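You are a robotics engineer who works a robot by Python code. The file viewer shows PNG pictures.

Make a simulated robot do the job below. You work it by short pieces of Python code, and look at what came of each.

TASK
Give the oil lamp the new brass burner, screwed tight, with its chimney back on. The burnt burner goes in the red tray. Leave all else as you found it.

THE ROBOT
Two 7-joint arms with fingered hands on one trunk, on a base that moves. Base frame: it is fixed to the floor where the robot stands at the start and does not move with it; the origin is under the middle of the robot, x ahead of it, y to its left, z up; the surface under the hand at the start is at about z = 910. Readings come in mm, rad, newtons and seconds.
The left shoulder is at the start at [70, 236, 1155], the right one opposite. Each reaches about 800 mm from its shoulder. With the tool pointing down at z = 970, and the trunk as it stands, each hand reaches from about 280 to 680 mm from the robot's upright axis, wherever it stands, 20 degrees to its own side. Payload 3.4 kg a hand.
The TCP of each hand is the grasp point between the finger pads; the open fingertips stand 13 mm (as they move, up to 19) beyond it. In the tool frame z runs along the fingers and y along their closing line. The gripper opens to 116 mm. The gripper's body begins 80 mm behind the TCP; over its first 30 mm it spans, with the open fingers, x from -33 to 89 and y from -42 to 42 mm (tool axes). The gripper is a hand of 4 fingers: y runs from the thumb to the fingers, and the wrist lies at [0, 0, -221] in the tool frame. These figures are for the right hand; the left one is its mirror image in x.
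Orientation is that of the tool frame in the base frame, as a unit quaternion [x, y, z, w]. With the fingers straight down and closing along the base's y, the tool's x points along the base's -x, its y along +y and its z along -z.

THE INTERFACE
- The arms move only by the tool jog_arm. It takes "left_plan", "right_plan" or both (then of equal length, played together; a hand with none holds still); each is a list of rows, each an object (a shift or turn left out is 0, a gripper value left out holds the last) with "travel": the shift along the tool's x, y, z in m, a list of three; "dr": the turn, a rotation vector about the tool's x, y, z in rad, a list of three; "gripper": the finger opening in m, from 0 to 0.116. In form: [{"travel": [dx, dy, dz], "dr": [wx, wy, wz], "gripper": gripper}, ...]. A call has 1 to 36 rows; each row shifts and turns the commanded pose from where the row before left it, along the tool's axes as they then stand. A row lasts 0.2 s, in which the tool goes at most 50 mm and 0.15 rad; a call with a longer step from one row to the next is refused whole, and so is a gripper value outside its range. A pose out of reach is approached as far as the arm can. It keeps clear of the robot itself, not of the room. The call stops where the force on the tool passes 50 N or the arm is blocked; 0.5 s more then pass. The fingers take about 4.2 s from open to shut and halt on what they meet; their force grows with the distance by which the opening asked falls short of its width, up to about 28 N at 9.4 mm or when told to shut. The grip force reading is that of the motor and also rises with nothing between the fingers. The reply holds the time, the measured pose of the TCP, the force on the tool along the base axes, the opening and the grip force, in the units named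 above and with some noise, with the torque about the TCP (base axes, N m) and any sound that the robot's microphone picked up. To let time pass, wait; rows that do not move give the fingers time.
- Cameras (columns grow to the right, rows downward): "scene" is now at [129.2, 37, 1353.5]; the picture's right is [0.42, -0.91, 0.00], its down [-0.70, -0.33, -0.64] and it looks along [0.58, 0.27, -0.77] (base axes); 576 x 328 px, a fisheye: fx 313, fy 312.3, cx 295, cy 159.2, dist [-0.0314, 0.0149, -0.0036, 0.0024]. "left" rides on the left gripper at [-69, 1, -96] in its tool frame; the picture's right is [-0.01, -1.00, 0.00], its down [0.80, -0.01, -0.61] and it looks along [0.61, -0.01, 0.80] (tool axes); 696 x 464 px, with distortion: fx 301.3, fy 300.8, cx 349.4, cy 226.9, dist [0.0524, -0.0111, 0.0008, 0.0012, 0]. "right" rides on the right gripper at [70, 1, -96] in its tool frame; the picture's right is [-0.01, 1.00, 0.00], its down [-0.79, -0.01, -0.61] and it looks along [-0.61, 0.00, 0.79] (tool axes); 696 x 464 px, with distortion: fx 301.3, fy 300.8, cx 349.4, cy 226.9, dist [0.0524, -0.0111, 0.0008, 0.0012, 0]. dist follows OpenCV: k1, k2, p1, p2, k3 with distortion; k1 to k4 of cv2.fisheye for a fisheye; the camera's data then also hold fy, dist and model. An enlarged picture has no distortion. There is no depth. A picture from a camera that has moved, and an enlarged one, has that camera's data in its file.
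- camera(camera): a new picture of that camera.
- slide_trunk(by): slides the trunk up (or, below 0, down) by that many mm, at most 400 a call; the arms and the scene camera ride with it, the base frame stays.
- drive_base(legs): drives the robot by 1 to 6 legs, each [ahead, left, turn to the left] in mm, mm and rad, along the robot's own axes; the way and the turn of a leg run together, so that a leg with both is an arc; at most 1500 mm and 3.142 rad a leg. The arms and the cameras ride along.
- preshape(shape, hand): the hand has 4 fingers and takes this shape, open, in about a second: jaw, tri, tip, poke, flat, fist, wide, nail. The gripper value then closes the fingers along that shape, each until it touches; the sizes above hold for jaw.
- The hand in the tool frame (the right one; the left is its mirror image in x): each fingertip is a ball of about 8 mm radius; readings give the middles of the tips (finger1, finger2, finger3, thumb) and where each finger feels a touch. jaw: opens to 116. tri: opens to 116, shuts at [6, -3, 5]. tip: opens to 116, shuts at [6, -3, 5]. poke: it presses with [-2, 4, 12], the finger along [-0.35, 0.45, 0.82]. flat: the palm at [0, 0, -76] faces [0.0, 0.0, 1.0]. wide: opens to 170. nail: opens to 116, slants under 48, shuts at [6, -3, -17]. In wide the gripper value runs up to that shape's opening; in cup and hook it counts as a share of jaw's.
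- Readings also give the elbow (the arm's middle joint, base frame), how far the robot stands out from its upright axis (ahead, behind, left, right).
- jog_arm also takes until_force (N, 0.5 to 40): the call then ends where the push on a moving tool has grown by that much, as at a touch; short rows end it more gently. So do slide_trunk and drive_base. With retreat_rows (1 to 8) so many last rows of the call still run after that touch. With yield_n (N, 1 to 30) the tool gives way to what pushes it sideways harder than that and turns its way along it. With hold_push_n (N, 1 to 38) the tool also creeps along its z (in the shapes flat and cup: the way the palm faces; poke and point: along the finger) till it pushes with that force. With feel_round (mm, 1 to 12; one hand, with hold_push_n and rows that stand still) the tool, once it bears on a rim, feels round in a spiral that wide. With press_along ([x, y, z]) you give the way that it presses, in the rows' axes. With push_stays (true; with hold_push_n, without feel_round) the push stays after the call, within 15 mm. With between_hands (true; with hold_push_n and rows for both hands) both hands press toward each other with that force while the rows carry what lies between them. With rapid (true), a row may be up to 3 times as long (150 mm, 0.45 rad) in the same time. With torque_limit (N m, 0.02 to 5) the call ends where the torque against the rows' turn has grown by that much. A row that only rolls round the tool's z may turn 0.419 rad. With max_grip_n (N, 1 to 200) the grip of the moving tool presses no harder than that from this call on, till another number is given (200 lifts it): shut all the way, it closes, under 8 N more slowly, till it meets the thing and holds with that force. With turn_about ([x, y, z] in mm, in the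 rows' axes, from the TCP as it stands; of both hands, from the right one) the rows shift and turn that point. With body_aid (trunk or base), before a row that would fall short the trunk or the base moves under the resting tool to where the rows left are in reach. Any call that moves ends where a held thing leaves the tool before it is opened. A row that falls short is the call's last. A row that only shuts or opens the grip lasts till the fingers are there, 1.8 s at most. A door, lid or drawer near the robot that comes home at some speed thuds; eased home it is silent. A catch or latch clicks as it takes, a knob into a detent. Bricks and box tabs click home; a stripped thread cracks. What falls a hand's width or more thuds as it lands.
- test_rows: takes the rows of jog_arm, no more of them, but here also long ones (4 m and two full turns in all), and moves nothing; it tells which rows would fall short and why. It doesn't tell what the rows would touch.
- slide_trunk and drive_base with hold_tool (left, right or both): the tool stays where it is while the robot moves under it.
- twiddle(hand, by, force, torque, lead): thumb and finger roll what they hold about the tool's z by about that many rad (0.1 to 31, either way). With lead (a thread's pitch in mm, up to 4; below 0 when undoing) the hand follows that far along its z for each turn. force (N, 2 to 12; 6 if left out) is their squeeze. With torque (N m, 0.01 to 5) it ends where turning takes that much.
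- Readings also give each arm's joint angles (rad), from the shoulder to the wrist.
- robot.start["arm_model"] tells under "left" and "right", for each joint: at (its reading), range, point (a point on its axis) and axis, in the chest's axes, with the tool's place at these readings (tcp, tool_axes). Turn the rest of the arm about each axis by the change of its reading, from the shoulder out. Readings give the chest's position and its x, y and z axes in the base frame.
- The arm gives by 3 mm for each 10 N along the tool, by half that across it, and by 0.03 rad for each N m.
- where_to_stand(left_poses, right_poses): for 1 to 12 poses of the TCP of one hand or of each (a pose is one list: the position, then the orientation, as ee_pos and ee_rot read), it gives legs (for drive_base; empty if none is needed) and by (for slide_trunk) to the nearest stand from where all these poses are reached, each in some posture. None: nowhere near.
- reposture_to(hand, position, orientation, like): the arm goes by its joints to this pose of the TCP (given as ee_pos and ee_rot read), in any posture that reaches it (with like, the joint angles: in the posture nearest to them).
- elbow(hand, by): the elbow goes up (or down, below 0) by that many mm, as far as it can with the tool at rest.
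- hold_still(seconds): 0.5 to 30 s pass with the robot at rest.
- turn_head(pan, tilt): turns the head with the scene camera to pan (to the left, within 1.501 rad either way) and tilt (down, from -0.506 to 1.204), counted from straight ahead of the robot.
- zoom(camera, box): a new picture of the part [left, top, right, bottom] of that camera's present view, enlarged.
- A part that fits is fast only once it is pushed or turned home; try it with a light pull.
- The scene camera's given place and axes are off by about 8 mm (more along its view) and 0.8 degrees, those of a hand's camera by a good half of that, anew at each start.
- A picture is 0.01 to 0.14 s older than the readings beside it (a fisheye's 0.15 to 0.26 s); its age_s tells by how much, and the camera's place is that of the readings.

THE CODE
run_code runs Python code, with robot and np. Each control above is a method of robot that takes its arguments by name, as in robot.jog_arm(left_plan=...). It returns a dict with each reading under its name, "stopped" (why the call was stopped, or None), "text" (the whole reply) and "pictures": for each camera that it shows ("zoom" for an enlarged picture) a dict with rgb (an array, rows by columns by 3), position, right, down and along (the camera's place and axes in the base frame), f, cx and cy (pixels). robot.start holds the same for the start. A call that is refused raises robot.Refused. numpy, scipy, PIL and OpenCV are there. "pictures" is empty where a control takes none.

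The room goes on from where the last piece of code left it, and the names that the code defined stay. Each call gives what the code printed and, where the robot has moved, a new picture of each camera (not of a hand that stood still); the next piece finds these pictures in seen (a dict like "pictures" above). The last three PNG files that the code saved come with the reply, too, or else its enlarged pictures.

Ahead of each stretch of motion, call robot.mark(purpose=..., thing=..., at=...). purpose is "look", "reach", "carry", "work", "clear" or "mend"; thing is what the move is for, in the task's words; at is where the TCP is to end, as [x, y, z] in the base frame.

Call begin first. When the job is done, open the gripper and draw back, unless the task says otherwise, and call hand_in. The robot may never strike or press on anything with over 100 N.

Request:
begin()

```text
The code runs in /workdir/runs/start0.
time_s: 0.0
left_ee_pos: [368.3, 375.8, 1005.1]
left_ee_rot: [0.0, 1.0, 0.0, -0.001]
left_ft_force: [0.6, -0.6, -0.1]
left_torque: [0.0, 0.01, -0.01]
left_opening: 116.1
left_grip_force: 0.1
left_shape: jaw
left_fingertips: [[-19.4, 66.0, 5.0], [19.4, 65.7, 5.0], [19.4, -66.0, 4.9], [-19.1, -65.6, 4.9]]
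left_joint angles: [0.339, 1.316, 0.017, 2.117, 1.545, -2.004, 2.152]
left_elbow: [117.5, 501.5, 1100.4]
right_ee_pos: [564.3, -75.2, 1080.2]
right_ee_rot: [0.0, 1.0, -0.001, -0.001]
right_ft_force: [0.1, 0.2, -0.5]
right_torque: [0.03, -0.01, -0.03]
right_opening: 116.1
right_grip_force: 0.1
right_shape: jaw
right_fingertips: [[19.1, 66.2, 4.9], [-18.5, 66.3, 5.6], [-18.7, -66.0, 5.1], [19.1, -65.8, 5.3]]
right_joint angles: [1.705, 0.188, -1.258, 0.974, -1.653, 1.923, 2.363]
right_elbow: [338.1, -259.0, 1200.4]
trunk travel left (down, up): [-661.0, 279.0]
robot x, y, heading: [-2.3, -0.3, 0.0]
stands out: [615.0, 263.0, 574.0, 334.0]
chest position: [2.9, 2.2, 1155.3]
chest axes: [[1.0, 0.0, -0.0027], [0.0, 1.0, -0.0013], [0.0027, 0.0013, 1.0]]
head pan, tilt: [0.436, 0.878]
at 0 s; pictures: scene, right, left
```

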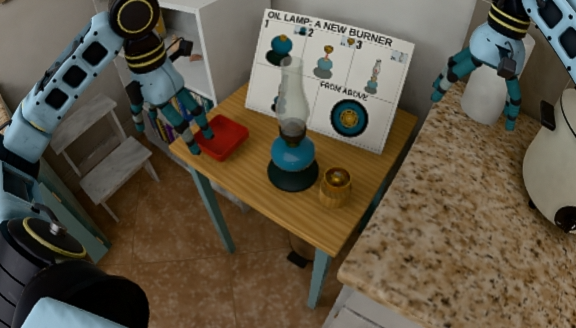

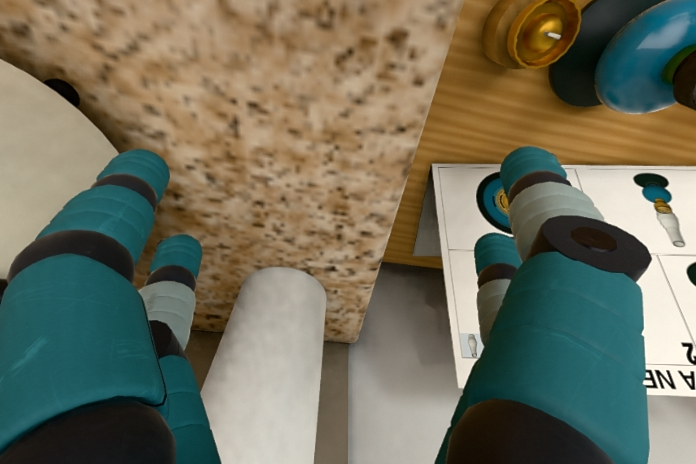

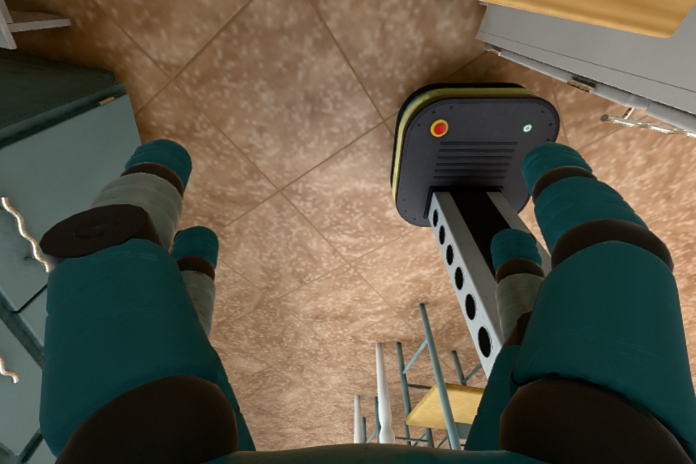

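```python
from PIL import Image
import cv2
def save(p,name): Image.fromarray(p['rgb']).save(name)
print(robot.start.keys())
print(robot.start['arm_model'])
for k,v in robot.start['pictures'].items(): print(k,{a:b for a,b in v.items() if a!='rgb'})
z1=robot.zoom(camera='scene',box=[235,0,425,160])['pictures']['zoom']
z2=robot.zoom(camera='scene',box=[240,40,380,220])['pictures']['zoom']
z3=robot.zoom(camera='right',box=[470,0,696,150])['pictures']['zoom']
print({a:b for a,b in z1.items() if a!='rgb'},z1['rgb'].shape)
save(z1,'z1.png');save(z2,'z2.png');save(z3,'z3.png')
```

```text
dict_keys(['stopped', 'text', 'time_s', 'left_ee_pos', 'left_ee_rot', 'left_ft_force', 'left_torque', 'left_opening', 'left_grip_force', 'left_shape', 'left_fingertips', 'left_joint angles', 'left_elbow', 'right_ee_pos', 'right_ee_rot', 'right_ft_force', 'right_torque', 'right_opening', 'right_grip_force', 'right_shape', 'right_fingertips', 'right_joint angles', 'right_elbow', 'trunk travel left (down, up)', 'robot x, y, heading', 'stands out', 'chest position', 'chest axes', 'head pan, tilt', 'pictures', 'arm_model'])
{'left': {'at': [0.33772, 1.31545, 0.01833, 2.11674, 1.54409, -2.00451, 2.15217], 'range': [[-1.15192, 2.96706], [-0.40143, 2.56563], [-2.56563, 2.56563], [0.03491, 2.51327], [-2.86234, 2.86234], [-2.00713, 2.00713], [-3.00197, 3.00197]], 'point': [[66.9, 167.7, 0.5], [66.9, 234.6, 0.6], [73.8, 314.0, -18.9], [116.8, 499.5, -54.2], [206.3, 474.8, -13.7], [362.4, 371.8, 73.5], [362.6, 371.9, 18.5]], 'axis': [[0.0, -1.0, -0.0013], [0.9426, -0.0004, 0.3339], [-0.0843, -0.9679, 0.2369], [0.3402, -0.2514, -0.9061], [-0.7566, 0.499, -0.4225], [-0.5491, -0.8357, -0.0038], [-0.0042, -0.0017, 1.0]], 'slides': [False, False, False, False, False, False, False], 'tcp': [363.4, 372.2, -147.9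], 'tool_axes': [[-1.0, -0.0001, -0.0042], [-0.0001, 1.0, 0.0017], [0.0042, 0.0017, -1.0]]}, 'right': {'at': [1.70501, 0.18884, -1.25803, 0.97459, -1.65283, 1.92283, 2.36352], 'range': [[-1.15192, 2.96706], [-0.40143, 2.56563], [-2.56563, 2.56563], [0.03491, 2.51327], [-2.86234, 2.86234], [-2.00713, 2.00713], [-3.00197, 3.00197]], 'point': [[66.9, -170.6, 0.1], [66.9, -237.5, 0.0], [146.7, -253.0, 11.0], [336.9, -262.2, 46.0], [421.7, -216.9, 77.8], [557.5, -79.1, 149.7], [557.7, -79.0, 94.7]], 'axis': [[0.0, -1.0, -0.0013], [0.1365, 0.0012, -0.9906], [0.973, -0.188, 0.1338], [-0.1871, -0.3034, 0.9343], [0.6581, 0.6674, 0.3485], [-0.7116, 0.7026, -0.0019], [0.0042, 0.0015, -1.0]], 'slides': [False, False, False, False, False, False, False], 'tcp': [558.4, -78.8, -71.7], 'tool_axes': [[-1.0, 0.0009, -0.0042], [0.0009, 1.0, 0.0015], [0.0042, 0.0015, -1.0]]}}
scene {'position': array([ 129.2,   37. , 1353.5]), 'right': array([ 0.4233, -0.906 ,  0.    ]), 'down': array([-0.6991, -0.3266, -0.6361]), 'along': array([ 0.5763,  0.2693, -0.7716]), 'f': 313.0, 'cx': 295.0, 'cy': 159.2, 'fy': 312.3, 'dist': array([-0.0314,  0.0149, -0.0036,  0.0024]), 'model': 'fisheye', 'age_s': 0.222}
right {'position': array([ 495.1,  -74.8, 1175.9]), 'right': array([ 1.160e-02,  9.999e-01, -8.000e-04]), 'down': array([ 0.7956, -0.0087,  0.6057]), 'along': array([ 0.6057, -0.0077, -0.7956]), 'f': 301.3, 'cx': 349.4, 'cy': 226.9, 'fy': 300.8, 'dist': array([ 0.0524, -0.0111,  0.0008,  0.0012,  0.    ]), 'model': 'radial', 'age_s': 0.03}
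left {'position': array([ 437.9,  375.5, 1100.7]), 'right': array([ 0.0081, -1.    ,  0.0011]), 'down': array([-0.7949, -0.0058,  0.6066]), 'along': array([-0.6066, -0.0057, -0.7949]), 'f': 301.3, 'cx': 349.4, 'cy': 226.9, 'fy': 300.8, 'dist': array([ 0.0524, -0.0111,  0.0008,  0.0012,  0.    ]), 'model': 'radial', 'age_s': 0.044}
{'position': array([ 129.2,   37. , 1353.5]), 'right': array([ 0.4233, -0.906 ,  0.    ]), 'down': array([-0.6991, -0.3266, -0.6361]), 'along': array([ 0.5763,  0.2693, -0.7716]), 'f': 810.8, 'cx': 174.4, 'cy': 533.1, 'age_s': 0.222} (576, 576, 3)
at 0 s; pictures: z1.png, z2.png, z3.png
```

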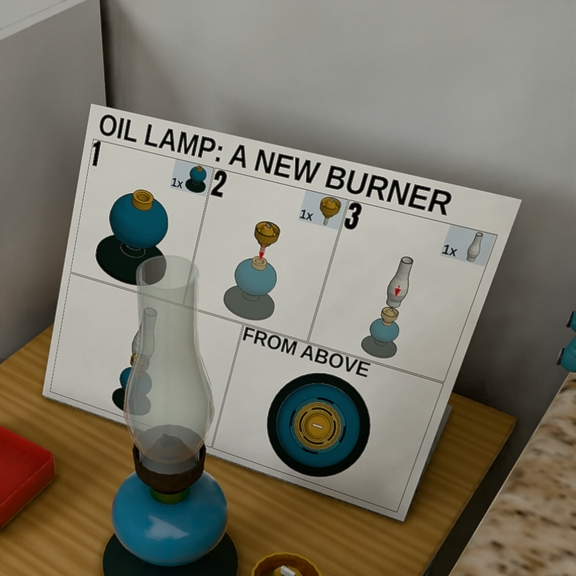

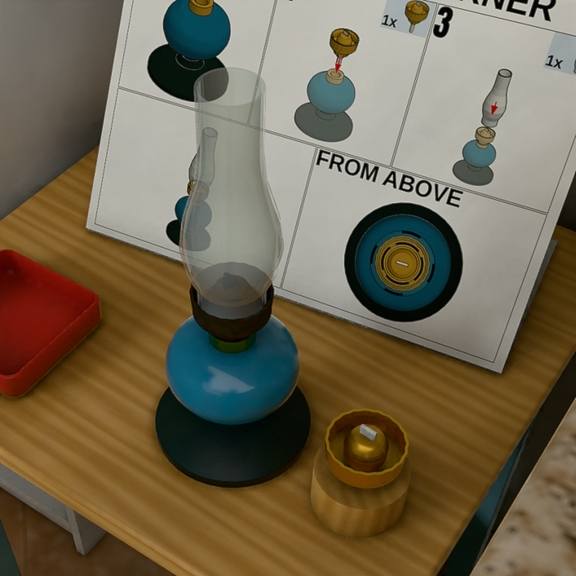

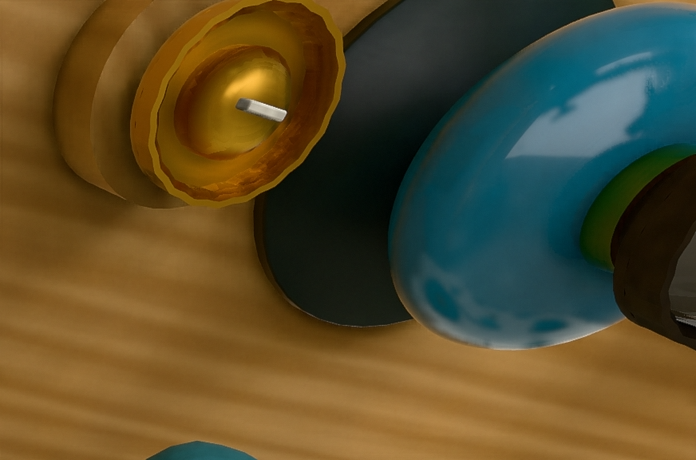

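```python
def zm(cam,box,name=None):
    z=robot.zoom(camera=cam,box=box)['pictures']['zoom']
    if name: save(z,name)
    return z
za=zm('scene',[300,28,354,82],'z1.png')
zb=zm('scene',[265,105,321,161],'z2.png')
zc=zm('scene',[308,158,362,212],'z3.png')
```

```text
at 0 s; pictures: z1.png, z2.png, z3.png
```

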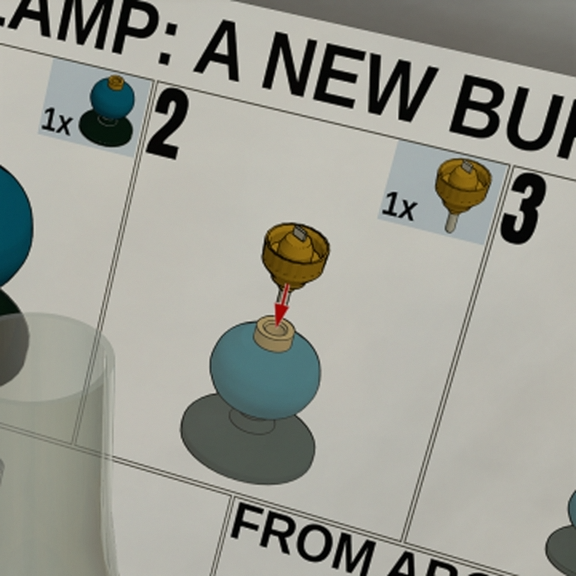

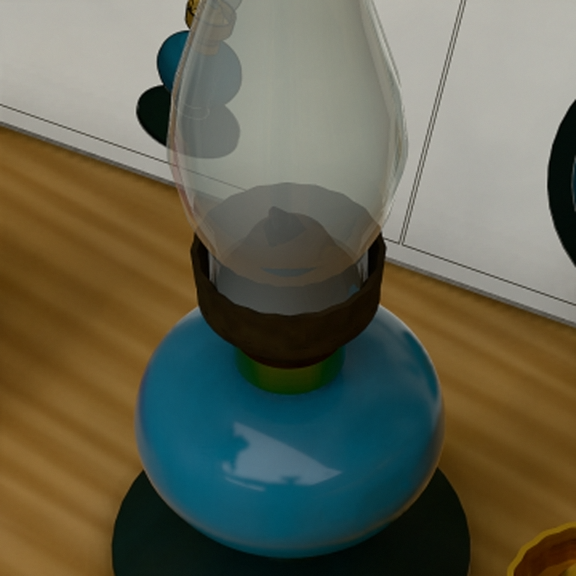

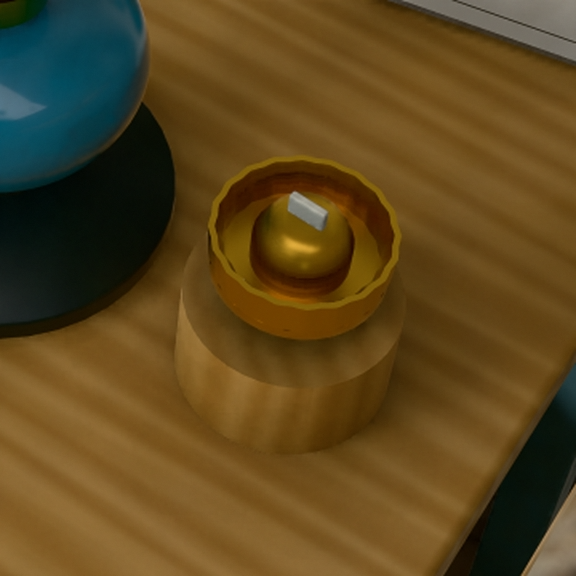

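```python
from scipy.spatial.transform import Rotation as Rot
from scipy.optimize import least_squares
np.set_printoptions(precision=3,suppress=True,linewidth=160)
def Kof(p): return np.array([[p['f'],0,p['cx']],[0,p.get('fy',p['f']),p['cy']],[0,0,1.]])
def Rof(p): return np.array([p['right'],p['down'],p['along']]).T
def ray(p,u,v):
    K=Kof(p); pt=np.array([[[u,v]]],float)
    if p.get('model')=='fisheye': q=cv2.fisheye.undistortPoints(pt,K,np.array(p['dist']))[0,0]
    elif 'dist' in p: q=cv2.undistortPoints(pt,K,np.array(p['dist']))[0,0]
    else: q=np.array([(u-p['cx'])/p['f'],(v-p['cy'])/p.get('fy',p['f'])])
    d=Rof(p)@np.array([q[0],q[1],1]); return np.array(p['position'],float),d/np.linalg.norm(d)
def proj(p,X):
    X=np.atleast_2d(np.array(X,float)); c=(X-p['position'])@Rof(p); K=Kof(p)
    if p.get('model')=='fisheye': return cv2.fisheye.projectPoints(c[None],np.zeros(3),np.zeros(3),K,np.array(p['dist']))[0][0]
    if 'dist' in p: return cv2.projectPoints(c,np.zeros(3),np.zeros(3),K,np.array(p['dist']))[0][:,0]
    return np.c_[c[:,0]/c[:,2]*K[0,0]+K[0,2],c[:,1]/c[:,2]*K[1,1]+K[1,2]]
def atz(p,u,v,z):
    o,d=ray(p,u,v); return o+d*(z-o[2])/d[2]
def tri(*obs):
    A=np.zeros((3,3));b=np.zeros(3);rs=[ray(*o) for o in obs]
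    for o,d in rs:
        M=np.eye(3)-np.outer(d,d);A+=M;b+=M@o
    X=np.linalg.solve(A,b)
    return X,[round(float(np.linalg.norm(np.cross(X-o,d))),1) for o,d in rs]
print(tri((zc,308,205),(z3,267,110)))
S0=robot.start['pictures']['scene'];R0=robot.start['pictures']['right'];L0=robot.start['pictures']['left']
# card bottom right corner
print('card BR',tri((z1,404,521),(R0,432,164)))
print('card TR',tri((z1,521,200),(R0,458,387)))
zd=zm('right',[380,130,520,290],'z1.png')
ze=zm('scene',[160,70,300,210],'z2.png')
zf=zm('scene',[250,130,410,290],'z3.png')
```

```text
(array([532.135, 122.767, 819.643]), [1.2, 1.2])
card BR (array([708.52 ,  52.622, 730.132]), [1.6, 1.6])
card TR (array([862.725,  48.125, 999.368]), [3.8, 3.8])
at 0 s; pictures: z1.png, z2.png, z3.png
```

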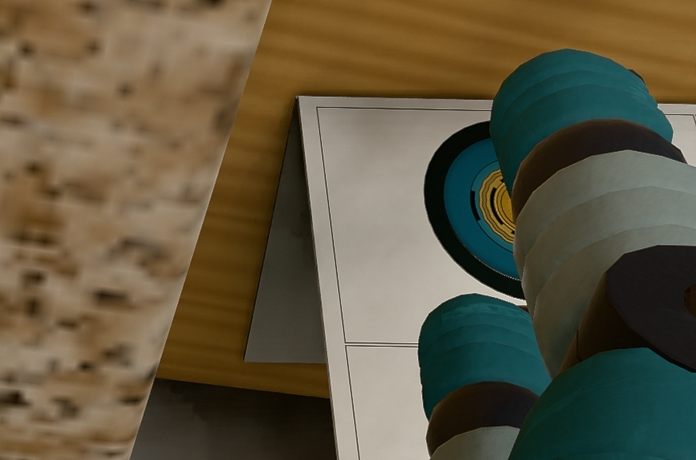

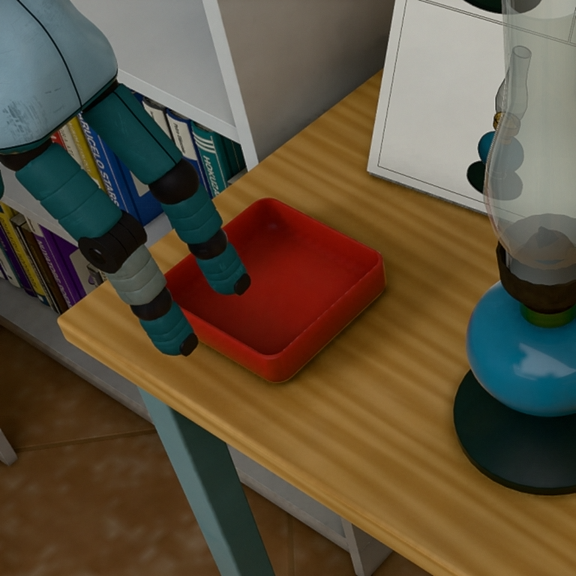

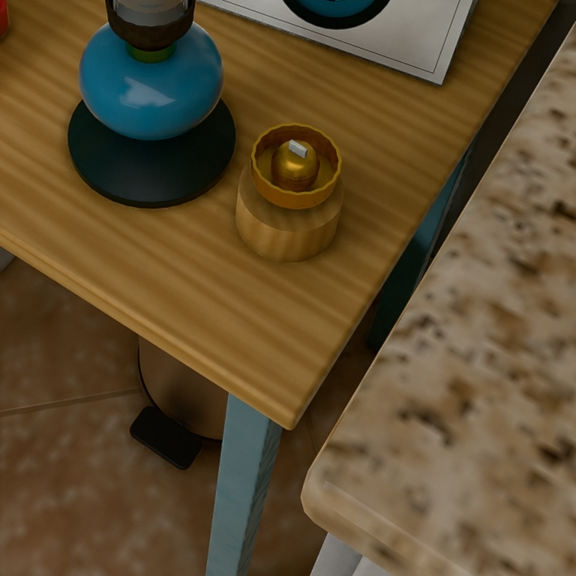

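```python
ZT=730
print('table FR',atz(zf,291,410,ZT),'FL',atz(ze,58,320,ZT),'BR',atz(z1,515,420,ZT))
print('table left edge',atz(ze,380,72,ZT))
print('counter corner',atz(zf,306,480,910),atz(zf,575,30,910),atz(zf,450,565,910), atz(R0,358,342,910),atz(R0,463,0,910))
print('card BL',atz(z1,43,397,ZT),'TL',atz(z1,91,103,999))
print('tray bottom',atz(ze,279,383,ZT),atz(ze,386,288,ZT))
for h in (755,760,765): print('tray top',h,atz(ze,272,357,h),atz(ze,383,253,h),atz(ze,268,198,h),atz(ze,163,280,h))
def circ(c,r,n=100):
    a=np.linspace(0,2*np.pi,n);return np.c_[c[0]+r*np.cos(a),c[1]+r*np.sin(a),np.full(n,c[2])]
def fitcirc(obs,x0,fixz=None):
    def res(x):
        z=x[2] if fixz is None else fixz
        out=[]
        for p,pts in obs:
            for u,v in pts:
                X=atz(p,u,v,z); out.append(np.hypot(X[0]-x[0],X[1]-x[1])-x[3])
        return out
    s=least_squares(res,x0);return s.x,np.abs(s.fun).max()
print('new rim',fitcirc([(zc,[(208,230),(222,190),(255,163),(300,156),(350,168),(385,197),(402,240),(388,278),(340,307),(300,309),(250,294),(220,265)]),(z3,[(150,140),(158,100),(185,50),(220,17),(325,10),(344,50),(335,105),(310,152),(262,195),(215,208),(170,190)])],[532,122,810,30]))
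print('base',fitcirc([(zf,[(68,135),(75,165),(100,190),(145,203),(190,196),(222,168),(236,130),(225,100),(78,103)]),(z3,[(262,210),(272,265),(300,305),(350,325),(400,322),(360,35),(400,3)])],[540,230,735,60]))
```

```text
table FR [397.871  67.817 730.   ] FL [484.774 599.131 730.   ] BR [906.796 -23.019 730.   ]
table left edge [836.394 538.854 730.   ]
counter corner [293.43   42.102 910.   ] [616.772 -14.434 910.   ] [285.79 -23.53 910.  ] [921.815 -66.745 910.   ] [500.844   3.255 910.   ]
card BL [715.397 478.677 730.   ] TL [866.991 474.431 999.   ]
tray bottom [503.106 422.408 730.   ] [612.135 401.359 730.   ]
tray top 755 [505.015 423.805 755.   ] [622.154 406.482 755.   ] [636.257 515.552 755.   ] [532.377 534.513 755.   ]
tray top 760 [501.876 420.574 760.   ] [618.036 403.395 760.   ] [632.021 511.554 760.   ] [529.009 530.356 760.   ]
tray top 765 [498.736 417.342 765.   ] [613.918 400.308 765.   ] [627.784 507.556 765.   ] [525.641 526.2   765.   ]
new rim (array([532.398, 122.957, 805.682,  30.309]), np.float64(2.069472676615071))
base (array([559.15 , 243.176, 737.673,  65.304]), np.float64(2.424357462157829))
at 0 s; pictures: none, as the robot has not moved
```

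```python
zg=zm('scene',[262,50,322,110],'z1.png')
zh=zm('scene',[258,130,328,200],'z2.png')
zi=zm('right',[580,0,696,125],'z3.png')
def onaxis(p,u,v,ax):
    o,d=ray(p,u,v); t=((np.array(ax[:2])-o[:2])@d[:2])/(d[:2]@d[:2]); X=o+t*d
    n=np.array([-d[1],d[0]])/np.linalg.norm(d[:2])
    return round(float(X[2]),1),round(float((X[:2]-ax[:2])@n),1)
AX=np.array([559,243.])
for nm,p,pts in [('ch top',z2,[(195,86),(266,89)]),('neck',z2,[(197,150),(264,150)]),('bulge',zb,[(167,145),(409,145)]),('gallery',zb,[(191,245),(386,245)]),('gal bot',zb,[(197,295),(381,295)]),('foot',zb,[(209,270),(368,270)]),('collar',zb,[(236,355),(344,355)]),('font',zb,[(136,415),(444,415)]),('base',zb,[(111,545),(471,545)])]:
    print(nm,[onaxis(p,u,v,AX) for u,v in pts])
```

```text
ch top [(1049.1, 20.0), (1047.0, -21.0)]
neck [(1004.8, 20.4), (1004.6, -20.8)]
bulge [(928.8, 35.0), (928.3, -36.1)]
gallery [(887.2, 29.6), (886.8, -30.6)]
gal bot [(865.1, 28.6), (864.6, -29.6)]
foot [(875.7, 24.5), (875.3, -25.3)]
collar [(835.8, 17.0), (835.5, -18.4)]
font [(811.9, 51.2), (811.0, -52.3)]
base [(745.0, 64.2), (743.8, -65.6)]
at 0 s; pictures: z1.png, z2.png, z3.png
```

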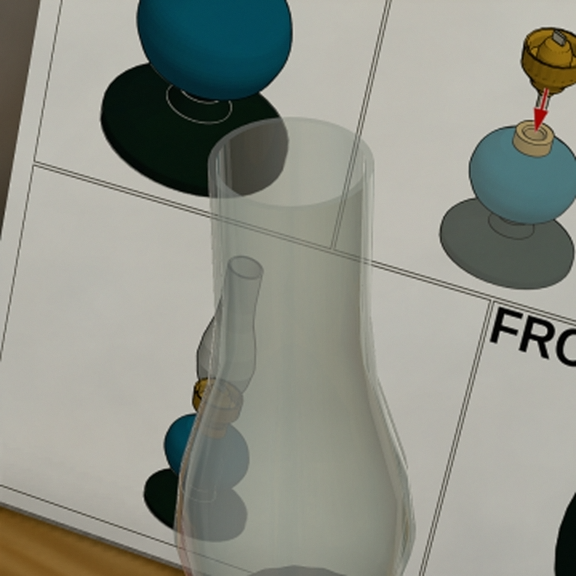

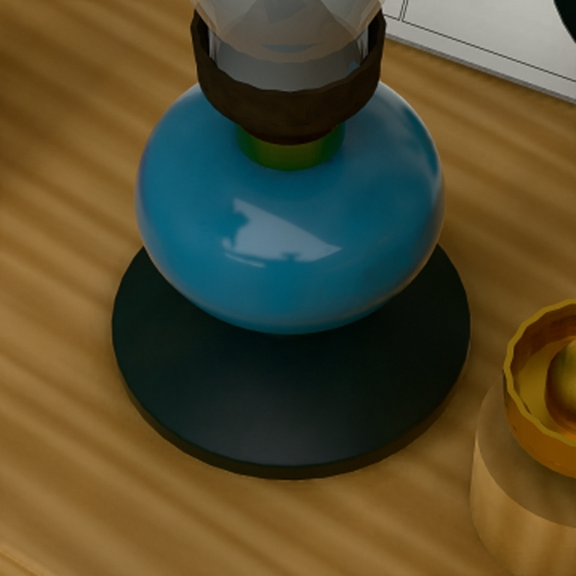

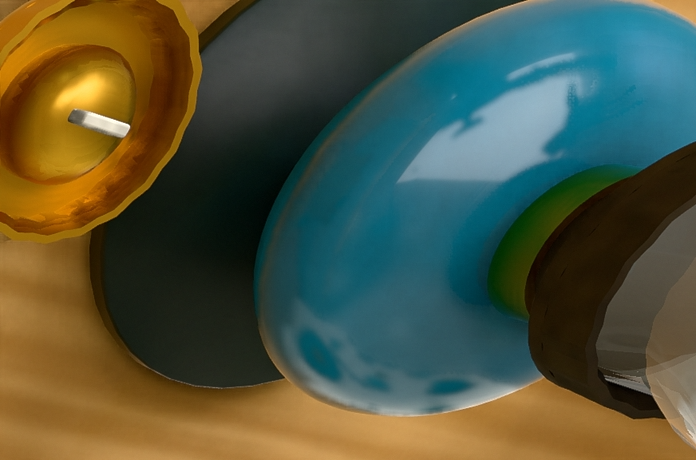

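```python
print('teal cab floor corner',atz(S0,103,261,0),atz(S0,110,243,0),atz(L0,140,140,0),atz(L0,115,72,0),atz(L0,215,350,0))
print('stool',atz(S0,118,221,0),atz(S0,158,181,0))
print('table legs',atz(S0,232,252,0),atz(S0,311,307,0))
for h in (150,200,250,300): print(h,[atz(L0,u,v,h)[:2] for u,v in [(400,105),(430,84),(520,84),(555,105),(392,190),(410,226)]])
zj=zm('scene',[0,60,260,328],'z1.png')
zk=zm('left',[0,0,348,464],'z2.png')
zl=zm('left',[370,0,696,260],'z3.png')
```

```text
teal cab floor corner [ 104.459 1117.052    0.   ] [ 208.183 1149.543    0.   ] [  -2.864 1144.687    0.   ] [ 221.605 1128.345    0.   ] [-1418.302  1236.042     0.   ]
stool [ 336.45  1197.285    0.   ] [ 664.253 1147.324    0.   ]
table legs [504.29  537.716   0.   ] [423.053  98.61    0.   ]
150 [array([176.09 , 220.272]), array([233.553, 140.735]), array([ 231.696, -114.902]), array([ 173.38 , -237.461]), array([-117.965,  215.715]), array([-281.327,  129.326])]
200 [array([189.859, 228.436]), array([244.301, 153.082]), array([242.541, -89.11 ]), array([ 187.292, -205.224]), array([-88.73 , 224.118]), array([-243.5  ,  142.273])]
250 [array([203.629, 236.6  ]), array([255.048, 165.429]), array([253.386, -63.319]), array([ 201.204, -172.987]), array([-59.496, 232.522]), array([-205.674,  155.22 ])]
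300 [array([217.398, 244.764]), array([265.795, 177.776]), array([264.231, -37.527]), array([ 215.116, -140.749]), array([-30.261, 240.925]), array([-167.848,  168.167])]
at 0 s; pictures: z1.png, z2.png, z3.png
```

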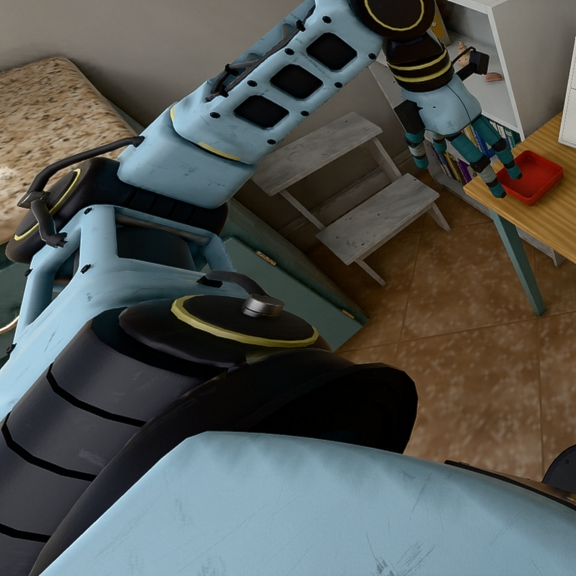

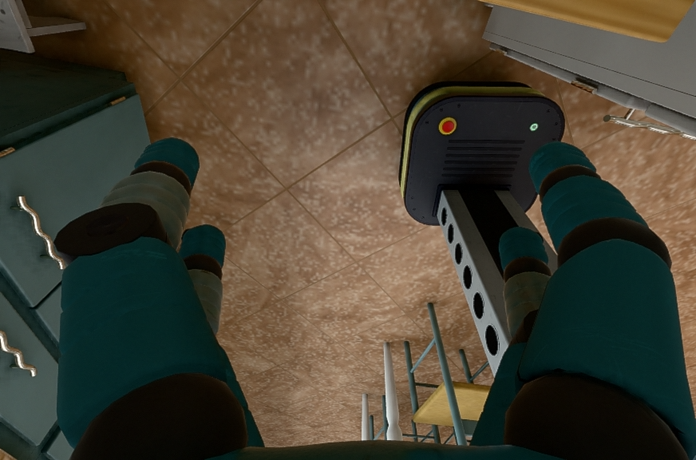

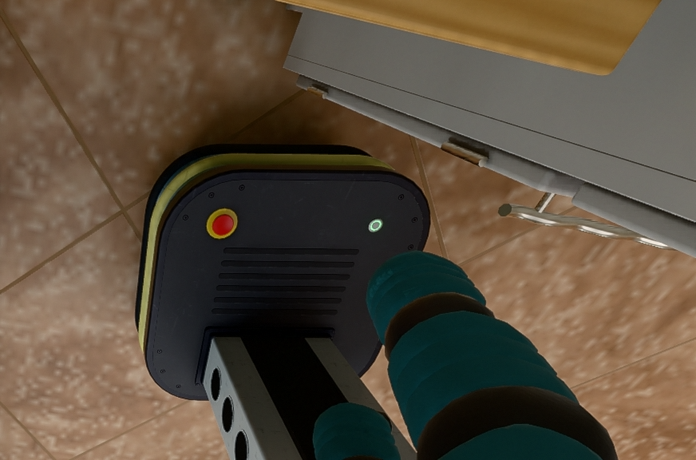

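```python
AM=robot.start['arm_model']
def fk(side,q,chest,heading=0):
    m=AM[side];R=np.eye(3);t=np.zeros(3);pts=[]
    for i in range(7):
        p=np.array(m['point'][i]);a=np.array(m['axis'][i]);a=a/np.linalg.norm(a)
        pts.append(R@p+t)
        Ri=Rot.from_rotvec(a*(q[i]-m['at'][i])).as_matrix()
        t=R@(p-Ri@p)+t;R=R@Ri
    H=Rot.from_euler('z',heading).as_matrix()
    return H@(R@np.array(m['tcp'])+t)+chest,H@R@np.array(m['tool_axes']).T,[H@p+chest for p in pts]
def ik(side,P,Rm,q0,chest,heading=0):
    lo,hi=np.array(AM[side]['range']).T;q0=np.clip(q0,lo+1e-3,hi-1e-3)
    def f(q):
        p,R,_=fk(side,q,chest,heading)
        return np.r_[(p-P),200*Rot.from_matrix(R@Rm.T).as_rotvec(),0.5*(q-q0)]
    s=least_squares(f,q0,bounds=(lo,hi));return s.x,np.linalg.norm(s.fun[:6])
RD=np.array([[-1,0,0],[0,1,0],[0,0,-1.]])
def Rz(a): return Rot.from_euler('z',a,degrees=True).as_matrix()
def Ry(a): return Rot.from_euler('y',a,degrees=True).as_matrix()
def Rdown(yaw): return Rz(yaw)@RD
def Rside(psi,pitch=0): return Rz(psi)@Ry(-(90-pitch))@RD
print(Rside(-45))
print('shelf',atz(ze,362,575,0),atz(ze,393,548,0),atz(ze,0,283,0),atz(ze,150,425,0))
for bx,by in [(100,330),(70,300)]:
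    ch=np.array([bx+5,by+2,1155.]);print('stand',bx,by)
    q=np.array(robot.start['left_joint angles'])
    for P,Rm in [((470,332,830),Rside(-45,5)),((559,243,805),Rside(-45,5))]:
        q,e=ik('left',np.array(P),Rm,q,ch);print('L',q,round(e,1),fk('left',q,ch)[2][3])
    q=np.array(robot.start['right_joint angles'])
    for P,Rm in [((559,243,1085),Rdown(0)),((559,243,1020),Rdown(0)),((655,110,885),Rdown(0)),((559,243,880),Rdown(0)),((560,460,785),Ry(-30)@Rdown(180)),((532,123,800),Rdown(45))]:
        q,e=ik('right',np.array(P),Rm,q,ch);print('R',q,round(e,1),fk('right',q,ch)[2][3])
```

```text
[[-0.     0.707  0.707]
 [ 0.     0.707 -0.707]
 [-1.     0.    -0.   ]]
shelf [714.114 592.847   0.   ] [766.866 576.501   0.   ] [ 924.75  1395.141    0.   ] [795.856 999.312   0.   ]
stand 100 330
L [-0.367  0.57  -0.675  2.062  0.573  0.072  1.176] 0.0 [107.274 699.315 923.483]
L [-0.009  0.228 -0.796  1.633  0.561  0.02   1.166] 0.0 [190.226 608.788 884.394]
R [ 1.635  0.458 -1.186  1.611 -1.488  1.983  2.753] 0.0 [ 427.666   -2.676 1182.687]
R [ 1.519  0.509 -1.25   1.704 -1.575  1.872  2.758] 0.0 [ 424.078  -15.133 1151.547]
R [ 1.341  0.675 -1.377  1.355 -1.756  1.583  2.233] 0.0 [ 398.291  -54.375 1108.023]
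R [ 1.294  0.548 -1.411  1.732 -1.8    1.623  2.73 ] 0.0 [ 411.988  -23.849 1091.959]
R [ 1.479 -0.268 -2.079  1.314 -2.107  1.163  0.279] 0.0 [ 426.825  190.886 1118.301]
R [ 1.573  0.885 -2.     1.89  -1.709  1.169  1.817] 0.0 [ 365.133 -100.846 1143.796]
stand 70 300
L [-0.258  0.682 -0.68   2.027  0.626  0.109  1.277] 0.0 [106.976 695.197 933.574]
L [ 0.109  0.333 -0.838  1.599  0.608  0.056  1.274] 0.0 [190.512 606.111 893.925]
R [ 1.656  0.313 -1.21   1.401 -1.551  1.968  2.678] 0.0 [ 408.438    5.65  1188.47 ]
R [ 1.54   0.363 -1.269  1.499 -1.62   1.861  2.695] 0.0 [ 407.377   -7.237 1155.943]
R [ 1.368  0.503 -1.384  1.136 -1.768  1.578  2.187] 0.0 [ 391.122  -42.578 1109.767]
R [ 1.317  0.399 -1.415  1.527 -1.805  1.617  2.676] 0.0 [ 397.778  -15.576 1093.865]
R [ 1.397 -0.382 -2.043  1.021 -2.072  1.131  0.102] 0.0 [ 380.452  190.07  1100.702]
R [ 1.515  0.749 -1.917  1.74  -1.68   1.203  1.803] 0.0 [ 359.628 -102.094 1133.437]
at 0 s; pictures: none, as the robot has not moved
```

```python
ST=dict(robot.start)
def upd(r,show=True,sides=('left','right')):
    global ST
    for k,v in r.items():
        if k!='pictures': ST[k]=v
    if show:
        print('t',r.get('time_s'),'stopped:',r.get('stopped'))
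        for s in sides:
            if s+'_ee_pos' in r:
                Rm=Rot.from_quat(r[s+'_ee_rot']).as_matrix()
                print(' ',s,r[s+'_ee_pos'],'z',Rm[:,2],'x',Rm[:,0],'F',r[s+'_ft_force'],'T',r[s+'_torque'],'open',r[s+'_opening'],'grip',r[s+'_grip_force'],'q',r.get(s+'_joint angles'),'elb',r.get(s+'_elbow'))
    return r
robot.mark(purpose='reach',thing='oil lamp',at=[453,696,1005])
r=upd(robot.drive_base(legs=[[20,180,0],[68,142,0]],hold_tool='right'))
print(r['text'])
r=upd(robot.turn_head(pan=-0.08,tilt=0.9),False)
```

```text
t 8.0 stopped: None
  left [457.6, 703.6, 1004.5] z [-0.002 -0.    -1.   ] x [-1.    -0.002  0.002] F [0.1, -0.9, 0.3] T [-0.01, -0.03, 0.0] open 116.1 grip 0.1 q [0.342, 1.314, 0.012, 2.114, 1.545, -2.005, 2.15] elb [211.5, 830.3, 1098.9]
  right [565.4, -73.4, 1079.5] z [-0.002 -0.    -1.   ] x [-1.    -0.002  0.002] F [-0.5, -0.1, 0.5] T [0.0, -0.01, 0.0] open 116.1 grip 0.1 q [1.602, 1.141, -1.148, 1.506, -1.588, 2.021, 1.936] elb [297.9, -143.6, 1172.8]
time_s: 8.0
left_ee_pos: [457.6, 703.6, 1004.5]
left_ee_rot: [-0.001, 1.0, 0.0, -0.001]
left_ft_force: [0.1, -0.9, 0.3]
left_torque: [-0.01, -0.03, 0.0]
left_opening: 116.1
left_grip_force: 0.1
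left_shape: jaw
left_fingertips: [[-19.4, 66.0, 5.0], [19.4, 65.7, 5.0], [19.4, -66.0, 4.9], [-19.1, -65.6, 4.9]]
left_joint angles: [0.342, 1.314, 0.012, 2.114, 1.545, -2.005, 2.15]
left_elbow: [211.5, 830.3, 1098.9]
right_ee_pos: [565.4, -73.4, 1079.5]
right_ee_rot: [-0.001, 1.0, 0.0, -0.001]
right_ft_force: [-0.5, -0.1, 0.5]
right_torque: [0.0, -0.01, 0.0]
right_opening: 116.1
right_grip_force: 0.1
right_shape: jaw
right_fingertips: [[19.1, 66.2, 4.9], [-18.5, 66.3, 5.6], [-18.7, -66.0, 5.1], [19.1, -65.8, 5.3]]
right_joint angles: [1.602, 1.141, -1.148, 1.506, -1.588, 2.021, 1.936]
right_elbow: [297.9, -143.6, 1172.8]
trunk travel left (down, up): [-661.0, 279.0]
robot x, y, heading: [91.6, 328.7, 0.0]
stands out: [522.0, 263.0, 572.0, 540.0]
chest position: [91.3, 328.2, 1155.1]
chest axes: [[1.0, 0.0017, -0.0019], [-0.0017, 1.0, 0.0003], [0.0019, -0.0003, 1.0]]
head pan, tilt: [0.436, 0.878]
at 9 s; pictures: scene, left
```

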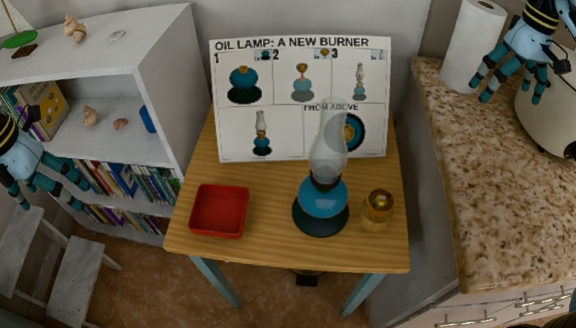

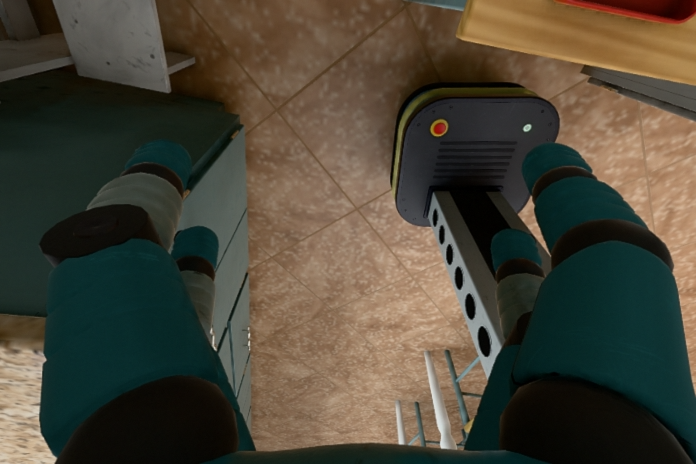

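```python
S1=seen['scene'];L1=seen['left']
print({a:b for a,b in S1.items() if a!='rgb'})
ya=zm('scene',[282,163,360,241],'z1.png')
yb=zm('scene',[280,90,382,192],'z2.png')
yc=zm('scene',[350,183,404,237],'z3.png')
```

```text
{'position': array([ 224.5,  322.9, 1351.7]), 'right': array([-0.078, -0.997,  0.   ]), 'down': array([-0.783,  0.061, -0.619]), 'along': array([ 0.617, -0.048, -0.786]), 'f': 313.0, 'cx': 295.0, 'cy': 159.2, 'fy': 312.3, 'dist': array([-0.031,  0.015, -0.004,  0.002]), 'model': 'fisheye', 'age_s': 0.211}
at 9 s; pictures: z1.png, z2.png, z3.png
```

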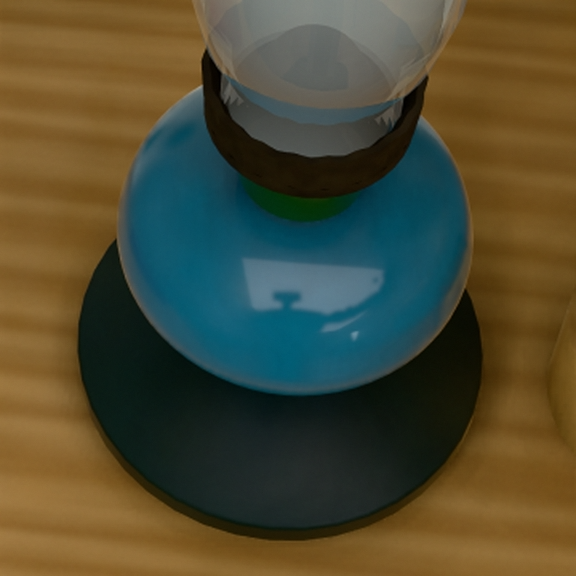

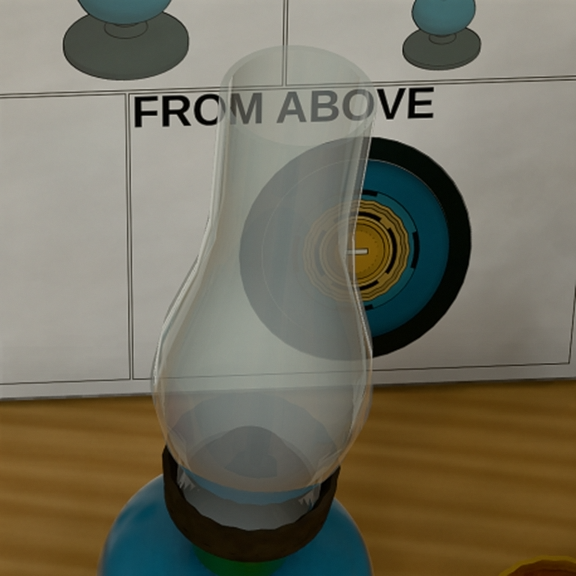

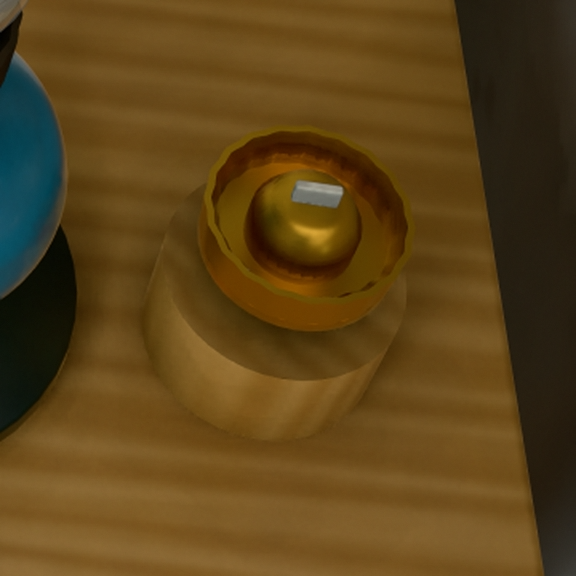

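```python
print('wick',tri((zc,309,203),(yc,319,186)),tri((zc,309,203),(yc,319,186),(z3,267,110)))
print('chimney top',tri((zg,291,161),(yb,299,99)))
print('font',tri((zb,290,420),(ya,295,232)))
print('base',fitcirc([(zf,[(68,135),(75,165),(100,190),(145,203),(190,196),(222,168),(236,130),(225,100),(78,103)]),(ya,[(78,340),(90,280),(100,425),(160,492),(280,528),(380,505),(450,445),(483,360),(470,295)])],[540,230,735,60]))
print('new rim',fitcirc([(zc,[(208,230),(222,190),(255,163),(300,156),(350,168),(385,197),(402,240),(388,278),(340,307),(300,309),(250,294),(220,265)]),(yc,[(204,200),(220,157),(260,132),(300,126),(360,143),(400,182),(414,230),(395,276),(340,301),(280,296),(225,255)])],[532,122,810,30]))
print('card BR',tri((z1,404,521),(S1,385.5,157)),'BL',tri((z1,43,397),(S1,220,162)))
print('table FL',tri((ze,58,320),(S1,163,247)))
for h in (758,): print('tray',[atz(S1,u,v,h) for u,v in [(189,229),(241,233),(249,187),(199,183)]])
yd=zm('scene',[155,165,275,265],'z1.png')
ye=zm('scene',[205,35,395,165],'z2.png')
```

```text
wick (array([528.034, 121.046, 824.552]), [0.2, 0.2]) (array([530.609, 121.214, 822.355]), [0.5, 1.8, 2.1])
chimney top (array([ 553.266,  240.36 , 1052.014]), [0.4, 0.4])
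font (array([552.58 , 239.719, 810.019]), [0.6, 0.6])
base (array([554.326, 240.15 , 742.461,  64.506]), np.float64(2.042736823283583))
new rim (array([527.708, 120.845, 810.611,  29.818]), np.float64(1.0587511765744289))
card BR (array([694.83 ,  51.519, 741.169]), [1.6, 1.6]) BL (array([713.851, 476.365, 733.552]), [1.4, 1.4])
table FL (array([485.374, 600.054, 728.975]), [0.0, 0.0])
tray [array([516.266, 530.123, 758.   ]), array([503.117, 414.275, 758.   ]), array([618.141, 397.209, 758.   ]), array([636.759, 517.747, 758.   ])]
at 9 s; pictures: z1.png, z2.png
```

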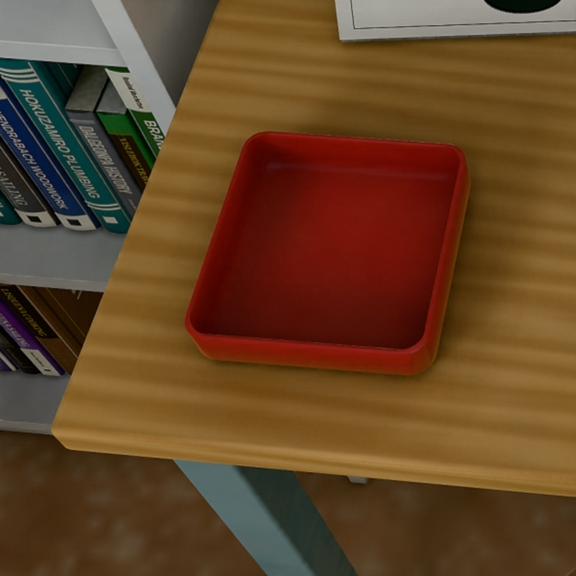

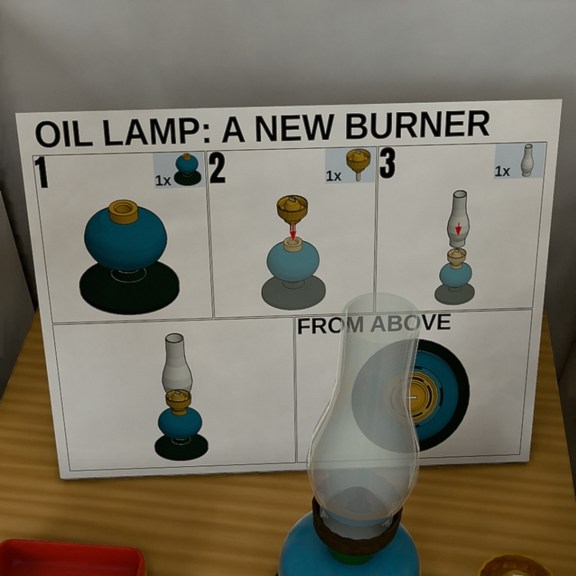

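```python
from scipy.interpolate import PchipInterpolator, CubicSpline
from scipy.spatial.transform import Slerp
def pose(s): return np.array(ST[s+'_ee_pos'],float),Rot.from_quat(ST[s+'_ee_rot']).as_matrix()
def rows_from(poses,p,R,grips=None):
    rows=[]
    for i,(p2,R2) in enumerate(poses):
        row={'travel':[float(x) for x in R.T@(p2-p)/1000],'dr':[float(x) for x in Rot.from_matrix(R.T@R2).as_rotvec()]}
        if grips is not None and grips[i] is not None: row['gripper']=float(grips[i])/1000
        rows.append(row);p,R=p2,R2
    return rows
def path(s,wps,n=None,grip=None,v=28,w=0.11,start=None,ease=True):
    p0,R0_=pose(s) if start is None else start
    Ps=[p0];Rs=[R0_]
    for P,Rm in wps:
        Ps.append(np.array(P,float));Rs.append(Rs[-1] if Rm is None else Rm)
    d=[max(np.linalg.norm(Ps[i+1]-Ps[i])/v,Rot.from_matrix(Rs[i].T@Rs[i+1]).magnitude()/w,1e-3) for i in range(len(Ps)-1)]
    T=np.r_[0,np.cumsum(d)]
    if n is None: n=max(2,int(np.ceil(T[-1]))+(2 if ease else 0))
    vel=np.ones(n)
    if ease and n>=4:
        vel[0]=vel[-1]=0.35;vel[1]=vel[-2]=0.75
    u=np.minimum(np.cumsum(vel)/vel.sum()*T[-1],T[-1])
    f=PchipInterpolator(T,np.array(Ps));sl=Slerp(T,Rot.from_matrix(np.array(Rs)))
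    poses=[(f(t),sl(t).as_matrix()) for t in u]
    return rows_from(poses,p0,R0_,None if grip is None else [grip]*n)
AX=np.array([555.,241.]);RL=Rside(-45,0);dL=RL[:,2]
Lpre=np.r_[AX,812]-115*dL
lp=path('left',[((425,470,895),Rside(-30,35)),(Lpre,RL)])
rp=path('right',[((558,100,1092),Rdown(0)),((555,241,1090),Rdown(0))],n=len(lp),grip=70)
print(len(lp),Lpre)
print(robot.test_rows(left_plan=lp,right_plan=rp)['text'])
```

```text
19 [473.683 322.317 812.   ]
left hand would fall short: row 5, 6, 7, 8, 9, 10, 11, 12, 13, 14, 15, 16, 17, 18, 19 (row 5: joint 4 at its end (1 is at the shoulder); short by 23.0 mm and 0.087 rad; another posture of the arm reaches the last pose; with body_aid the robot looks for a place from which the rows are in reach)
left fingertips at the last pose, as now bent (base frame): [[522.0, 366.0, 831.0], [522.0, 366.0, 793.0], [429.0, 272.0, 793.0], [429.0, 272.0, 831.0]]
right fingertips at the last pose, as now bent (base frame): [[535.0, 307.0, 1086.0], [573.0, 307.0, 1086.0], [573.0, 175.0, 1086.0], [535.0, 175.0, 1086.0]]
at 9 s; pictures: scene
```

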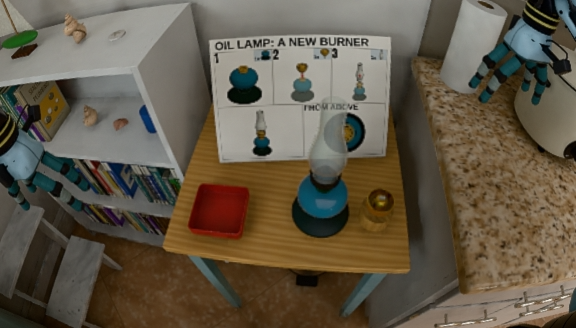

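```python
Rh=Slerp([0,1],Rot.from_matrix(np.array([pose('left')[1],RL])))(0.5).as_matrix()
lp=path('left',[((505,545,870),Rh),(Lpre,RL)])
rp=path('right',[((558,100,1092),Rdown(0)),((555,241,1090),Rdown(0))],n=len(lp),grip=70)
print(len(lp),Rh[:,2])
print(robot.test_rows(left_plan=lp,right_plan=rp)['text'])
def sim(s,rows,every=2):
    p,R=pose(s);q=np.array(ST[s+'_joint angles']);ch=np.array(ST['chest position'])
    for i,r in enumerate(rows):
        p=p+R@np.array(r.get('travel',[0,0,0]))*1000;R=R@Rot.from_rotvec(r.get('dr',[0,0,0])).as_matrix()
        q,e=ik(s,p,R,q,ch)
        if i%every==0 or i==len(rows)-1:
            pts=fk(s,q,ch)[2];print(i,p.round(),q.round(2),round(e,1),'elb',pts[3].round(),'wr',pts[5].round())
sim('left',lp)
```

```text
19 [ 0.608 -0.377 -0.698]
every row is in reach
left fingertips at the last pose, as now bent (base frame): [[522.0, 365.0, 831.0], [522.0, 365.0, 793.0], [429.0, 272.0, 793.0], [429.0, 272.0, 831.0]]
right fingertips at the last pose, as now bent (base frame): [[535.0, 307.0, 1086.0], [573.0, 307.0, 1086.0], [573.0, 175.0, 1086.0], [535.0, 175.0, 1086.0]]
0 [461. 698. 997.] [ 0.28  1.3   0.05  2.12  1.51 -1.96  2.13] 0.0 elb [ 206.  827. 1095.] wr [ 455.  701. 1218.]
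2 [477. 668. 962.] [ 0.05  1.16  0.21  2.23  1.35 -1.82  2.07] 0.0 elb [ 192.  816. 1053.] wr [ 437.  687. 1179.]
4 [492. 632. 927.] [-0.15  1.01  0.26  2.34  1.16 -1.61  1.98] 0.0 elb [ 166.  798. 1014.] wr [ 416.  670. 1131.]
6 [501. 592. 896.] [-0.31  0.87  0.22  2.4   0.98 -1.36  1.87] 0.0 elb [134. 777. 985.] wr [ 394.  652. 1081.]
8 [505. 550. 872.] [-0.44  0.75  0.14  2.43  0.82 -1.08  1.74] 0.0 elb [101. 753. 965.] wr [ 373.  631. 1031.]
10 [504. 506. 854.] [-0.52  0.66  0.    2.4   0.71 -0.8   1.6 ] 0.0 elb [ 77. 731. 953.] wr [354. 607. 982.]
12 [500. 458. 837.] [-0.53  0.61 -0.17  2.3   0.66 -0.5   1.44] 0.0 elb [ 68. 715. 945.] wr [339. 577. 932.]
14 [493. 407. 824.] [-0.46  0.61 -0.4   2.16  0.65 -0.18  1.31] 0.0 elb [ 81. 712. 938.] wr [328. 543. 882.]
16 [482. 353. 815.] [-0.3   0.61 -0.67  1.99  0.59  0.12  1.28] 0.0 elb [110. 705. 925.] wr [321. 503. 835.]
18 [474. 322. 812.] [-0.22  0.57 -0.79  1.88  0.53  0.27  1.28] 0.0 elb [126. 693. 915.] wr [317. 479. 812.]
at 9 s; pictures: scene
```

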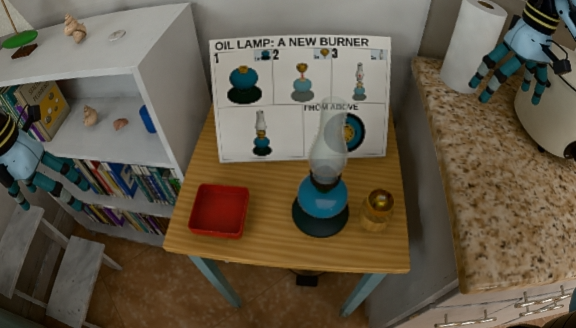

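```python
robot.mark(purpose='reach',thing='oil lamp and its chimney',at=[555,241,1090])
r=upd(robot.jog_arm(left_plan=lp,right_plan=rp))
print(r['chest position'])
```

```text
t 14.3 stopped: None
  left [472.8, 321.0, 812.8] z [ 0.705 -0.709 -0.006] x [-0.005  0.003 -1.   ] F [-0.1, -0.7, -0.3] T [-0.01, 0.0, 0.01] open 116.1 grip 0.1 q [-0.241, 0.553, -0.78, 1.901, 0.503, 0.239, 1.279] elb [119.3, 690.6, 911.1]
  right [555.5, 241.3, 1091.7] z [-0.002 -0.002 -1.   ] x [-1.    -0.002  0.002] F [-0.6, -0.2, -0.4] T [0.02, 0.02, 0.0] open 70.3 grip 0.1 q [1.974, 0.499, -1.592, 1.571, -1.215, 1.74, 2.67] elb [392.3, -12.4, 1252.6]
[91.2, 328.7, 1154.0]
at 14 s; pictures: scene, right, left
```

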